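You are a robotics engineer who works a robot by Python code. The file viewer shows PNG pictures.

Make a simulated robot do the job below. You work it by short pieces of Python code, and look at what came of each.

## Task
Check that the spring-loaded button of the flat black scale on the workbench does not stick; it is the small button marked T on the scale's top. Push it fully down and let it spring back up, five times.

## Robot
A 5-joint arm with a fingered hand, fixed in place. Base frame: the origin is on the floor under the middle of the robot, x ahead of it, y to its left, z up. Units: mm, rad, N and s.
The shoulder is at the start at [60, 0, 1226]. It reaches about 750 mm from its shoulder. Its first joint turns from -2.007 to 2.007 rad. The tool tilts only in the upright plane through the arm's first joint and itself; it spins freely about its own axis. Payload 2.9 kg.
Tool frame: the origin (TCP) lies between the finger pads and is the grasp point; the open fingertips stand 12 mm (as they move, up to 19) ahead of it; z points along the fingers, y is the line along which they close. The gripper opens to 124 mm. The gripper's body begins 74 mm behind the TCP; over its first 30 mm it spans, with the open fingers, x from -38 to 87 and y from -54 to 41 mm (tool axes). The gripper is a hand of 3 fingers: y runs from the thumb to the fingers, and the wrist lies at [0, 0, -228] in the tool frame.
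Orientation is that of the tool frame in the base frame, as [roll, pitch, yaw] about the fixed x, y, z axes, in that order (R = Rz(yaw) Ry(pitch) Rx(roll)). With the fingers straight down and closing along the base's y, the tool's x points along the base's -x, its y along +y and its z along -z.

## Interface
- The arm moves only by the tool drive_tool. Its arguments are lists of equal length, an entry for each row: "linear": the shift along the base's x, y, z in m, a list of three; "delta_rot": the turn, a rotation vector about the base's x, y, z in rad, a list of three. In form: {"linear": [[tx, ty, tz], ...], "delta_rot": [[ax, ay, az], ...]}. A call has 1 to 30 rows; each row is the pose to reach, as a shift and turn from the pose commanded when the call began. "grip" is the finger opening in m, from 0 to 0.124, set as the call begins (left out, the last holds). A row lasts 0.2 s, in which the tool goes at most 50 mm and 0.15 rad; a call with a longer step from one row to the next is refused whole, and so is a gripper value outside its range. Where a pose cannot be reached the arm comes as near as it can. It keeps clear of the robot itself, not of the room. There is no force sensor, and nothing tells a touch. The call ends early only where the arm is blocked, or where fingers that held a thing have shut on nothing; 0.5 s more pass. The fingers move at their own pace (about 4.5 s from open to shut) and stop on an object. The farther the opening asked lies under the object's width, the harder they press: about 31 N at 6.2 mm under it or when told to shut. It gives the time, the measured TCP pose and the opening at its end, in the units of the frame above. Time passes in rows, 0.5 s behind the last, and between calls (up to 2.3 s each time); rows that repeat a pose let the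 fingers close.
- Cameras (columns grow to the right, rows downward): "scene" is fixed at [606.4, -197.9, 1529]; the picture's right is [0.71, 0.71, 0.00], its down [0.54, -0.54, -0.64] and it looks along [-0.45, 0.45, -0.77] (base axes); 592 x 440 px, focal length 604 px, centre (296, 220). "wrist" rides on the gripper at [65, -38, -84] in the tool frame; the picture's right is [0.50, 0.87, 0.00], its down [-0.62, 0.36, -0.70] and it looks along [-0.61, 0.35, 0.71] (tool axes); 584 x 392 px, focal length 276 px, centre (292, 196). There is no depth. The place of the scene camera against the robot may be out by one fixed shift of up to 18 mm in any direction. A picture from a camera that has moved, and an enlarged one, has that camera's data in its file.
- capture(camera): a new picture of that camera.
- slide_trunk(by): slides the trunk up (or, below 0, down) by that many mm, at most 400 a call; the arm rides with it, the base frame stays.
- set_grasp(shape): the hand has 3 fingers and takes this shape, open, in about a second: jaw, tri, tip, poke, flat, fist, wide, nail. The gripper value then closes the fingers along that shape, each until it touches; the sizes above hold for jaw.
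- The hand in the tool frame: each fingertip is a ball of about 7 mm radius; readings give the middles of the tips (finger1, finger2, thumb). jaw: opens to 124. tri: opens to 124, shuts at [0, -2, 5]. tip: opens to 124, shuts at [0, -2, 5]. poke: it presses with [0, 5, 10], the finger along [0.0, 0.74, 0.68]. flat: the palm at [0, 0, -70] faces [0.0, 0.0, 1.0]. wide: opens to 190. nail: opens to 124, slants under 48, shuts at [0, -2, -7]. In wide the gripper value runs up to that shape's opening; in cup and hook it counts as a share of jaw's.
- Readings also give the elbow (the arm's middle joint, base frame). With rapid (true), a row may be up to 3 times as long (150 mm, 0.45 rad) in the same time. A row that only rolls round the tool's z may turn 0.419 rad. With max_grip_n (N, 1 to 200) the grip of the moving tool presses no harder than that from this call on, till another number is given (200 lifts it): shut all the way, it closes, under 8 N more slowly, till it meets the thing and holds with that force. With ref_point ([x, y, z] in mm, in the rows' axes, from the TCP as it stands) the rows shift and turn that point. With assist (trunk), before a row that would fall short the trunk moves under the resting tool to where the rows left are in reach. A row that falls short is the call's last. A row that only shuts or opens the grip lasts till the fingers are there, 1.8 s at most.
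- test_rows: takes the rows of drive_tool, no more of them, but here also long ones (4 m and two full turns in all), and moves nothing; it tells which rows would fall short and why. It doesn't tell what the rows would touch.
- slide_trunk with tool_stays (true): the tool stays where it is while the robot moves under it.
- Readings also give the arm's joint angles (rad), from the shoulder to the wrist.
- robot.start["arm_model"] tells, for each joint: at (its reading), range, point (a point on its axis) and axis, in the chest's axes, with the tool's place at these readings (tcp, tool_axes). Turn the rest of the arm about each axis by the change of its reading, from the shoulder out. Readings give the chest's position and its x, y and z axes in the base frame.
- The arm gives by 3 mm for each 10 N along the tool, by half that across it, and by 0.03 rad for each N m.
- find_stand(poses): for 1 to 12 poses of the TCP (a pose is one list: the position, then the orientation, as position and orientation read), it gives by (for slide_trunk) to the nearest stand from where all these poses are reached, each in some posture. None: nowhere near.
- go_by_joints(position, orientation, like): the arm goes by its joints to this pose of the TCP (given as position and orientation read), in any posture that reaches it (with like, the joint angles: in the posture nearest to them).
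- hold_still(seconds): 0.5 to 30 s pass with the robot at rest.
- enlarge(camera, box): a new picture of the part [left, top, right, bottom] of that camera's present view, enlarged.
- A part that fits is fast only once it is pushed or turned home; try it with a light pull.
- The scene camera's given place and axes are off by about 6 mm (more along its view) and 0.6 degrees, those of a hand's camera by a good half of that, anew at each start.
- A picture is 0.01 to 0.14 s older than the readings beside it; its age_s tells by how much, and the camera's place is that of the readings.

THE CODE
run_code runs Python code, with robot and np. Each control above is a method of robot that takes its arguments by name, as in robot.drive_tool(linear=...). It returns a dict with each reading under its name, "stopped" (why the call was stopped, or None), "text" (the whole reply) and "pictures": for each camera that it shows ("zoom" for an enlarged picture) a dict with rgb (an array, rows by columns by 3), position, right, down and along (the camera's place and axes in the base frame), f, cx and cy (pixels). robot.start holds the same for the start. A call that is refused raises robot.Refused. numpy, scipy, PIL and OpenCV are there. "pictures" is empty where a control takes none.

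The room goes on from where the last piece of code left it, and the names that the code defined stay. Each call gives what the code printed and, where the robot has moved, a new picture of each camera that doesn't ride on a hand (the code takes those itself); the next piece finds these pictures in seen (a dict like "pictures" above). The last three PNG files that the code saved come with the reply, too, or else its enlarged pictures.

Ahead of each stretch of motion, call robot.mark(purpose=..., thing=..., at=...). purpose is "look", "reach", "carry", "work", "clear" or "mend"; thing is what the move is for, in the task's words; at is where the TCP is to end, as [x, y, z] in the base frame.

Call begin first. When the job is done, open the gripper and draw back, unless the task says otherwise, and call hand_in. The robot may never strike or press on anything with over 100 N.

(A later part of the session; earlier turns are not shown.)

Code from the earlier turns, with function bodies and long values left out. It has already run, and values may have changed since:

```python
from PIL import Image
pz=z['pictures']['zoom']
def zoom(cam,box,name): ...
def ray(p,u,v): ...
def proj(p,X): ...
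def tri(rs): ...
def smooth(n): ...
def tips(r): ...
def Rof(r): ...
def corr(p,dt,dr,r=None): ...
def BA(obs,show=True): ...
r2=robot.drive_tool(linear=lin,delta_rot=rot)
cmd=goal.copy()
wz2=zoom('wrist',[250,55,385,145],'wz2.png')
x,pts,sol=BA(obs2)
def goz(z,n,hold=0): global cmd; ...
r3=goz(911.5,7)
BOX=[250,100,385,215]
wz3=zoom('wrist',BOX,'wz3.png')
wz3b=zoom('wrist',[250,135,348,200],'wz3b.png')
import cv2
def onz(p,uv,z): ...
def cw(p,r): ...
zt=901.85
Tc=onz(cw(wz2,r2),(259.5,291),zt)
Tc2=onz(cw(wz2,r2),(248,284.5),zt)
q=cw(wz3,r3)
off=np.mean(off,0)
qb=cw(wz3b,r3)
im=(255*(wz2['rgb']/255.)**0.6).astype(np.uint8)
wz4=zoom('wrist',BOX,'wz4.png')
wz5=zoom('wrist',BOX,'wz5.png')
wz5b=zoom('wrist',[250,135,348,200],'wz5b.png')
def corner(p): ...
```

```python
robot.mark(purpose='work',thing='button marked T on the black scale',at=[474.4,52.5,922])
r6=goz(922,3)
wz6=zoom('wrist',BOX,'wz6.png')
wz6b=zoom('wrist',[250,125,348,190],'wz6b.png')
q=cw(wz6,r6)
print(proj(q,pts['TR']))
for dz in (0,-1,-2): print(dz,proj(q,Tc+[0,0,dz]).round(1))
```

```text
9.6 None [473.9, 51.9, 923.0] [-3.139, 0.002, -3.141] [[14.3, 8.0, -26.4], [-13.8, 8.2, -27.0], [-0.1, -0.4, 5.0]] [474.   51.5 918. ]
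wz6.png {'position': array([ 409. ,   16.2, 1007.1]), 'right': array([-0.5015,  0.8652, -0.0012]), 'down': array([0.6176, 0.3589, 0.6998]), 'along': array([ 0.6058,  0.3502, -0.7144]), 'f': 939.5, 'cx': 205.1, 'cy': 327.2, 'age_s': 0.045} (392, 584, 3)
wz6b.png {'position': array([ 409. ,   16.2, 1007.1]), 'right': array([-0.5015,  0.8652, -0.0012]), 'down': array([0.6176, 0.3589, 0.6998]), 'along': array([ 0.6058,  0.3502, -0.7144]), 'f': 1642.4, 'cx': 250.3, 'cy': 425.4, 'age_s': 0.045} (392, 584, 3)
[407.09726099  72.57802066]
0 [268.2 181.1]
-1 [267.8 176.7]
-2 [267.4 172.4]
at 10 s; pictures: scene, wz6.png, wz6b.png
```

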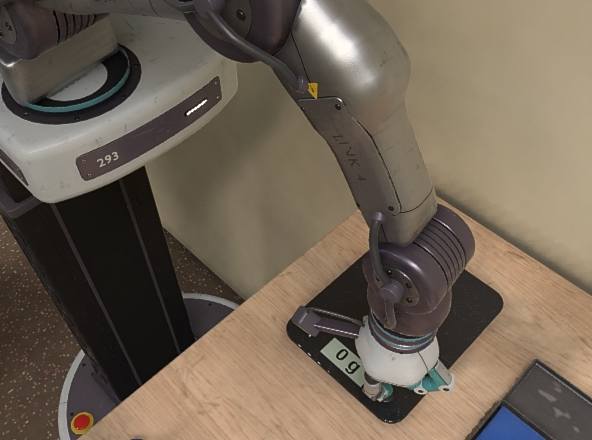

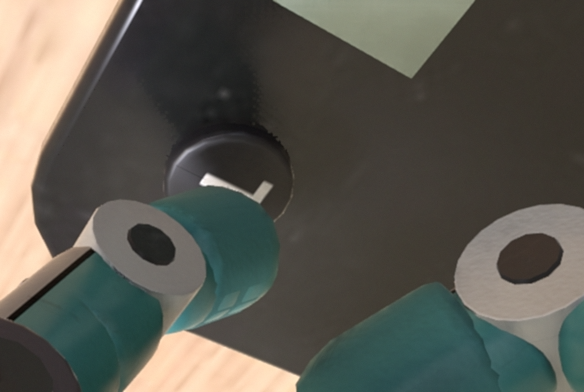

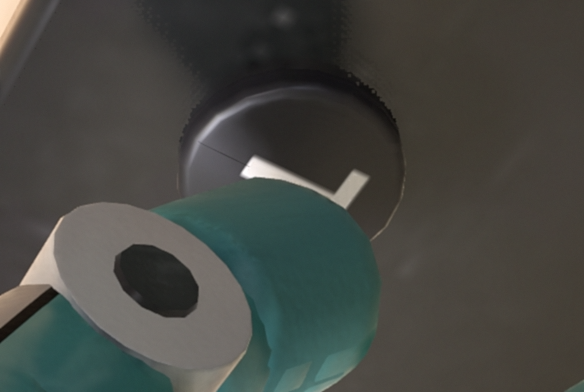

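```python
TH='button marked T on the black scale'
def grab(box): return robot.enlarge(camera='wrist',box=box)['pictures']['zoom']['rgb']
def press():
    robot.mark(purpose='work',thing=TH,at=[474.4,52.5,907.5]); r=goz(907.5,4); return grab([250,135,348,200])
def release():
    robot.mark(purpose='work',thing=TH,at=[474.4,52.5,922]); r=goz(922,3); return grab([250,125,348,190])
d2=press()
Image.fromarray(np.hstack([wz5b['rgb'],d2])).save('p2.png')
```

```text
10.7 None [473.1, 51.6, 911.1] [-3.141, 0.003, -3.141] [[14.3, 8.0, -26.4], [-13.8, 8.2, -27.0], [0.0, 1.2, 4.0]] [473.1  52.8 907.1]
at 11 s; pictures: scene, p2.png
```

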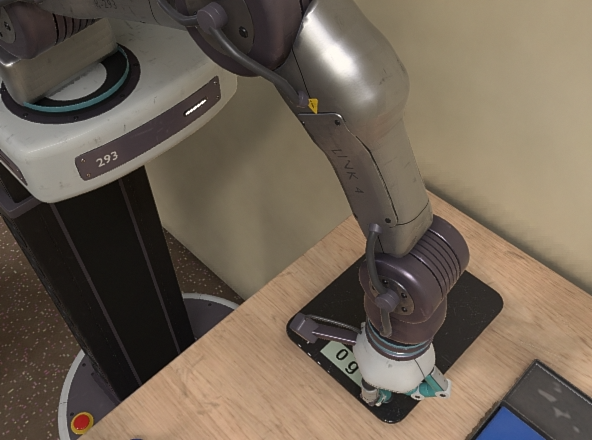

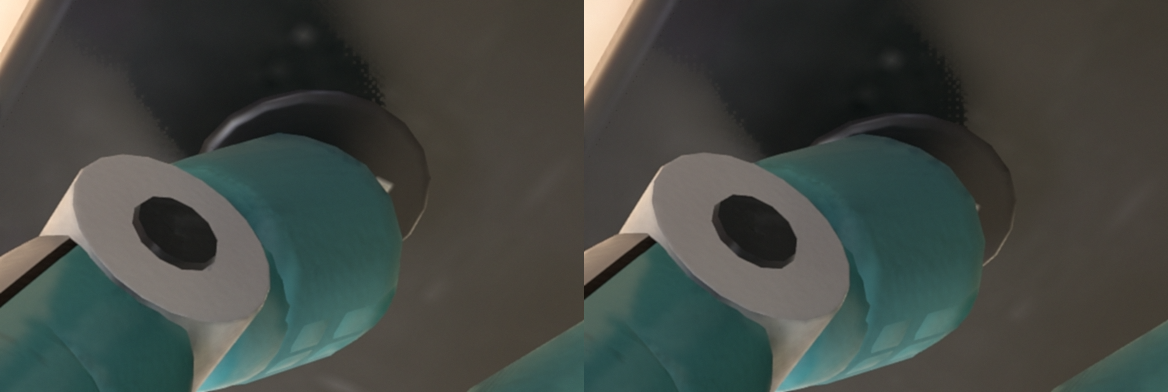

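```python
def goto(g,n,late=False):
    global cmd
    g=np.array(g,float); d=g-cmd
    lin=[[d[0]*(t**3 if late else t)/1000,d[1]*(t**3 if late else t)/1000,d[2]*t/1000] for t in smooth(n)]
    r=robot.drive_tool(linear=lin,delta_rot=[[0,0,0]]*len(lin))
    cmd=g
    print(r['t'],r['stopped'],r['position'],r['orientation'],tips(r)[2].round(1))
    return r
XY=[475.7,53.5]
def press():
    robot.mark(purpose='work',thing=TH,at=XY+[907.5]); r=goto(XY+[907.5],4); return grab([250,135,348,200])
def release():
    robot.mark(purpose='work',thing=TH,at=XY+[922]); r=goto(XY+[922],3,True); return grab([250,125,348,190])
u2=release()
d3=press()
Image.fromarray(np.vstack([np.hstack([wz6b['rgb'],u2]),np.hstack([wz5b['rgb'],d3])])).save('p3.png')
```

```text
11.7 None [474.6, 51.7, 921.3] [-3.139, 0.0, -3.141] [474.3  52.2 916.7]
13.0 None [475.6, 51.9, 910.2] [-3.141, 0.003, -3.141] [475.6  52.6 905.8]
at 13 s; pictures: scene, p3.png
```

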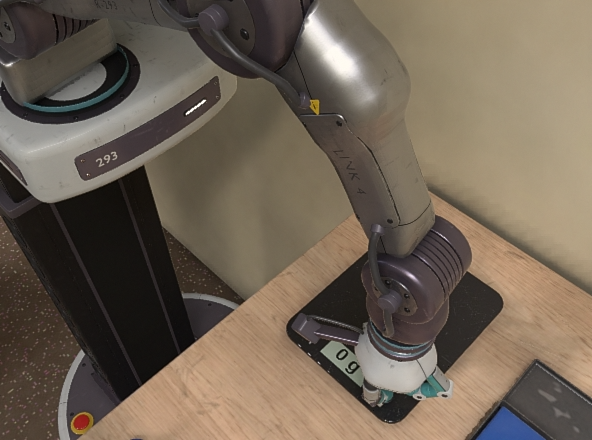

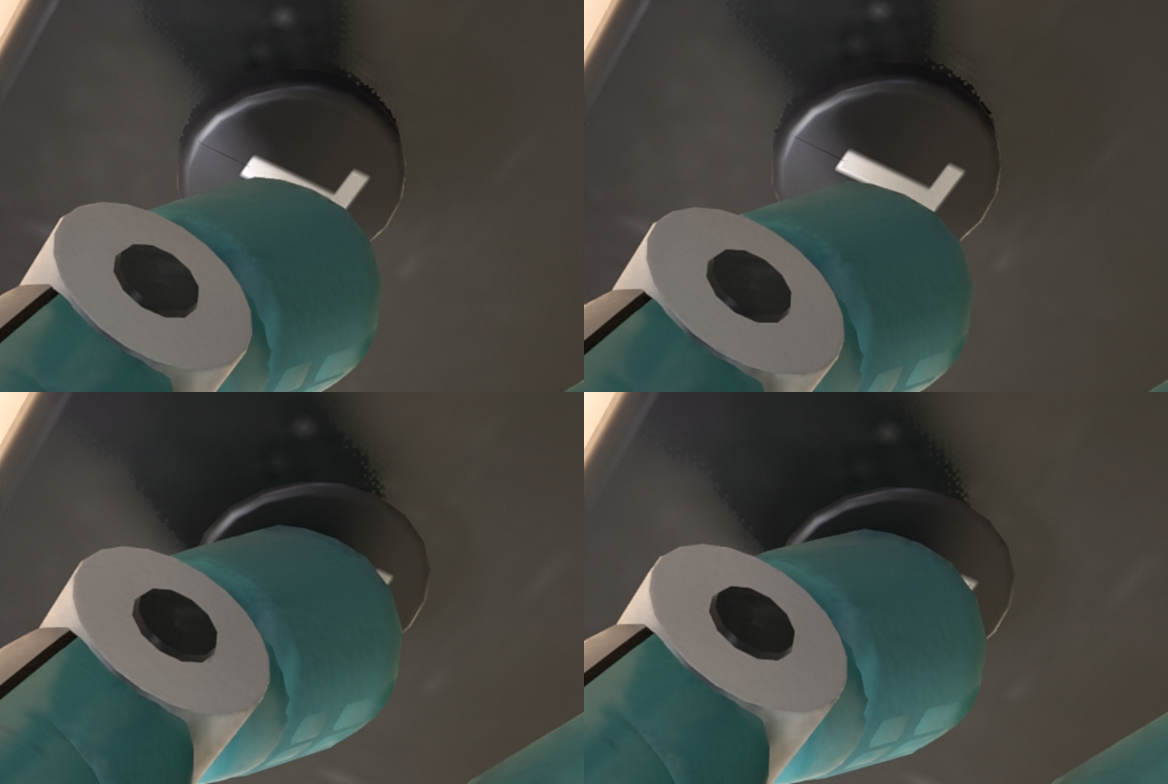

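```python
u3=release()
d4=press()
Image.fromarray(np.vstack([np.hstack([wz6b['rgb'],u3]),np.hstack([wz5b['rgb'],d4])])).save('p4.png')
```

```text
14.1 None [475.8, 54.2, 921.9] [-3.139, 0.002, -3.141] [475.3  54.  916.3]
15.4 None [476.8, 52.7, 909.5] [-3.141, 0.003, -3.141] [477.3  54.2 905.2]
at 15 s; pictures: scene, p4.png
```

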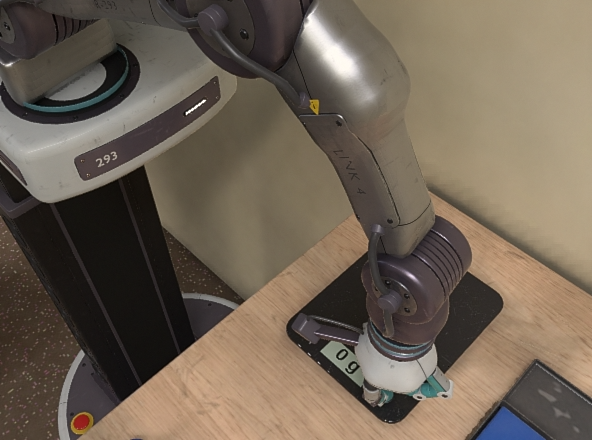

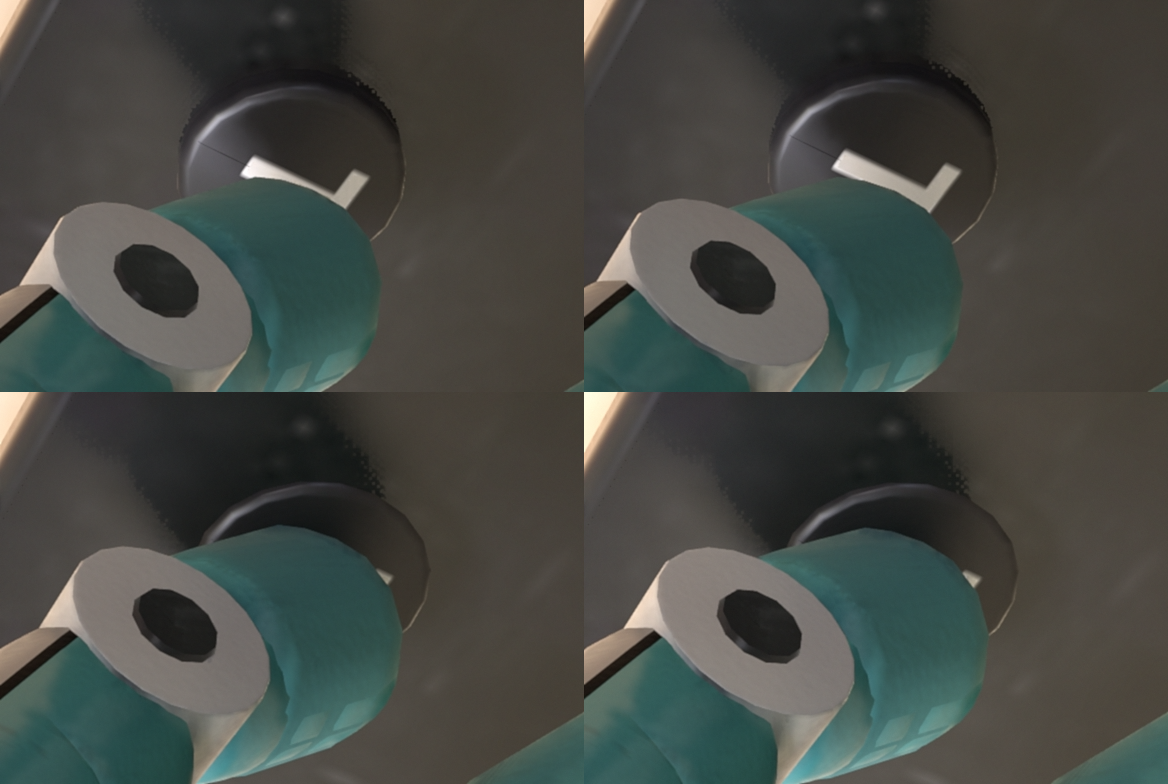

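```python
u4=release()
d5=press()
Image.fromarray(np.vstack([np.hstack([wz6b['rgb'],u4]),np.hstack([wz5b['rgb'],d5])])).save('p5.png')
```

```text
16.4 None [474.3, 52.6, 921.8] [-3.139, 0.0, -3.141] [474.3  52.8 917.2]
17.6 None [475.8, 52.0, 910.4] [-3.141, 0.003, -3.141] [475.   52.6 905.9]
at 18 s; pictures: scene, p5.png
```

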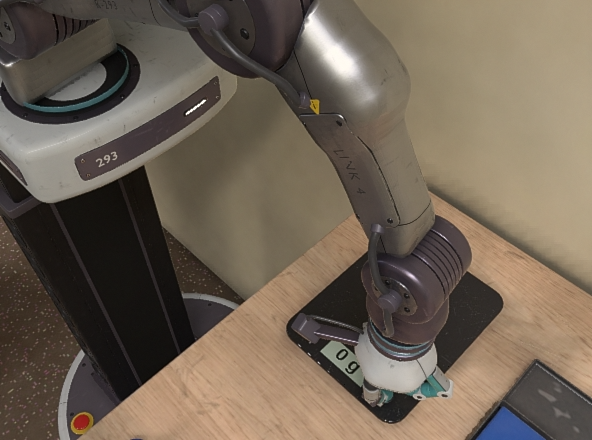

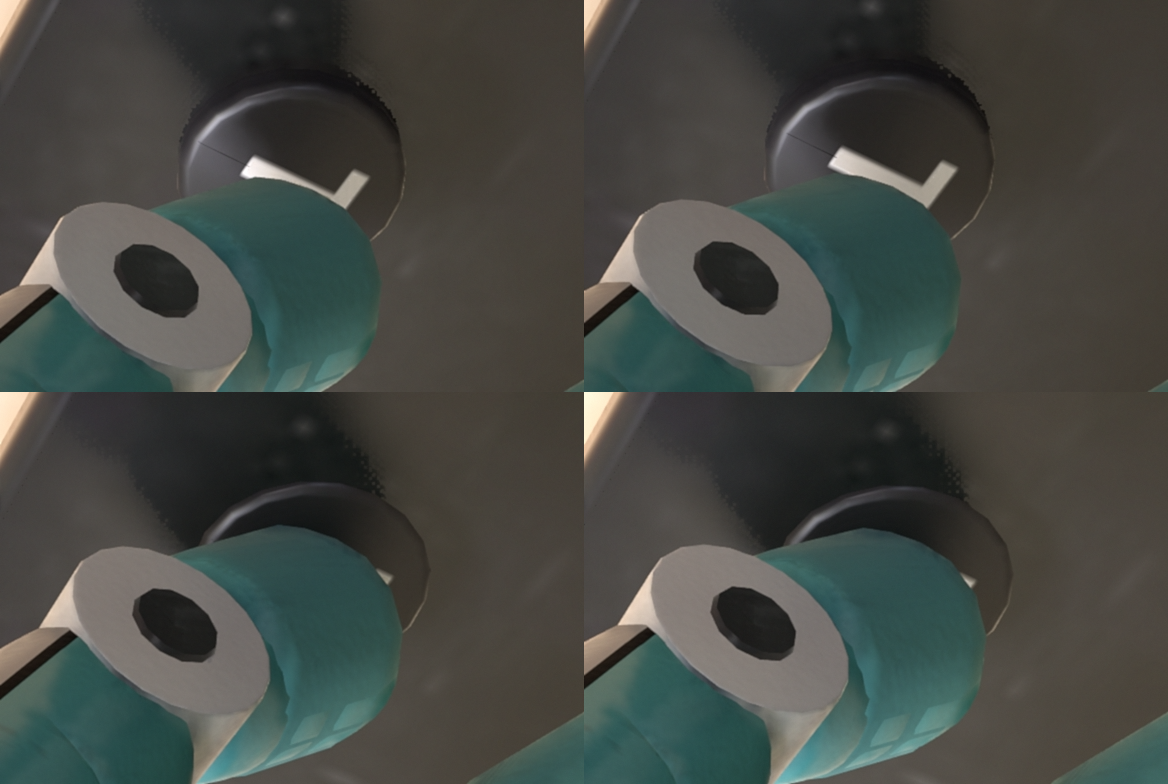

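```python
g=XY+[1040]
robot.mark(purpose='clear',thing=TH,at=g)
r=goto(g,7)
r=robot.set_grasp(shape='jaw'); print(r['text'])
e=robot.enlarge(camera='scene',box=[340,360,440,435])['pictures']['zoom']
Image.fromarray(np.hstack([pz['rgb'],e['rgb']])).save('end.png')
pw=robot.capture(camera='wrist')['pictures']['wrist']
Image.fromarray(pw['rgb']).resize((1168,784),Image.LANCZOS).save('wend.png')
```

```text
19.3 None [475.3, 53.6, 1038.8] [-3.139, 0.003, -3.141] [ 475.9   53.9 1034. ]
t: 20.2
position: [475.8, 54.0, 1038.8]
orientation: [-3.139, 0.002, -3.141]
grip_width: 122.0
shape: jaw
fingertips: [[57.3, 33.7, 4.2], [-58.0, 33.9, 4.9], [-0.3, -66.9, 6.2]]
joint angles: [-0.126, 0.805, 0.0, 1.555, 0.0, 0.782, -1.447]
elbow: [293.9, 29.8, 1407.7]
trunk travel left (down, up): [-767.0, 223.0]
chest position: [1.1, 1.6, 1225.4]
chest axes: [[1.0, 0.0, -0.001], [0.0, 1.0, -0.0013], [0.001, 0.0013, 1.0]]
at 20 s; pictures: scene, end.png, wend.png
```

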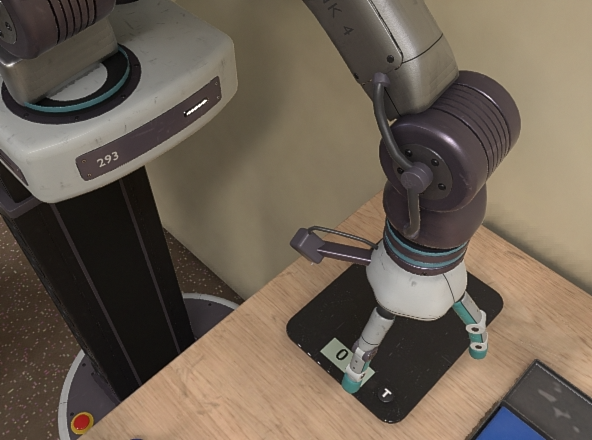

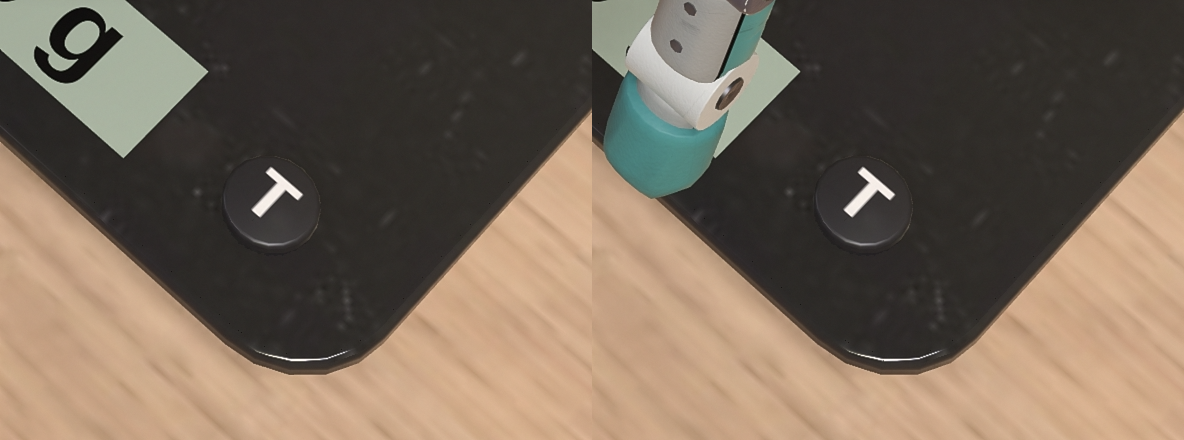

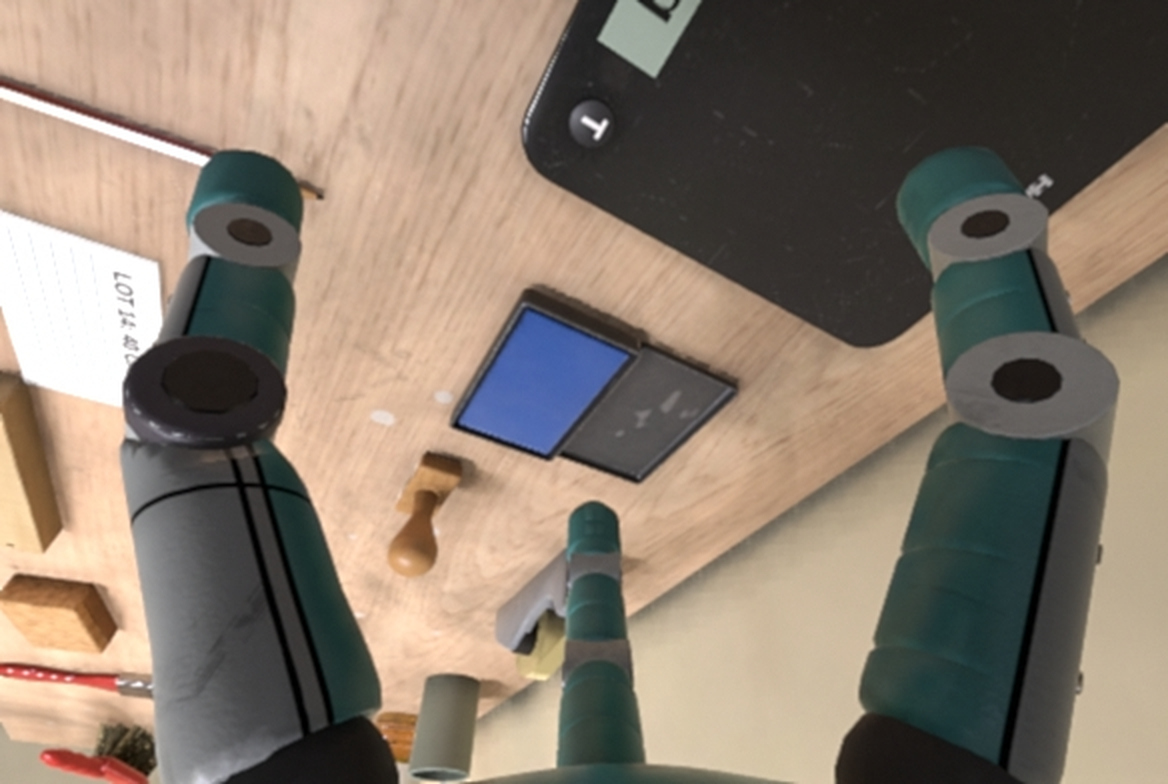

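Request:
hand_in()

```text
Handed in.
```

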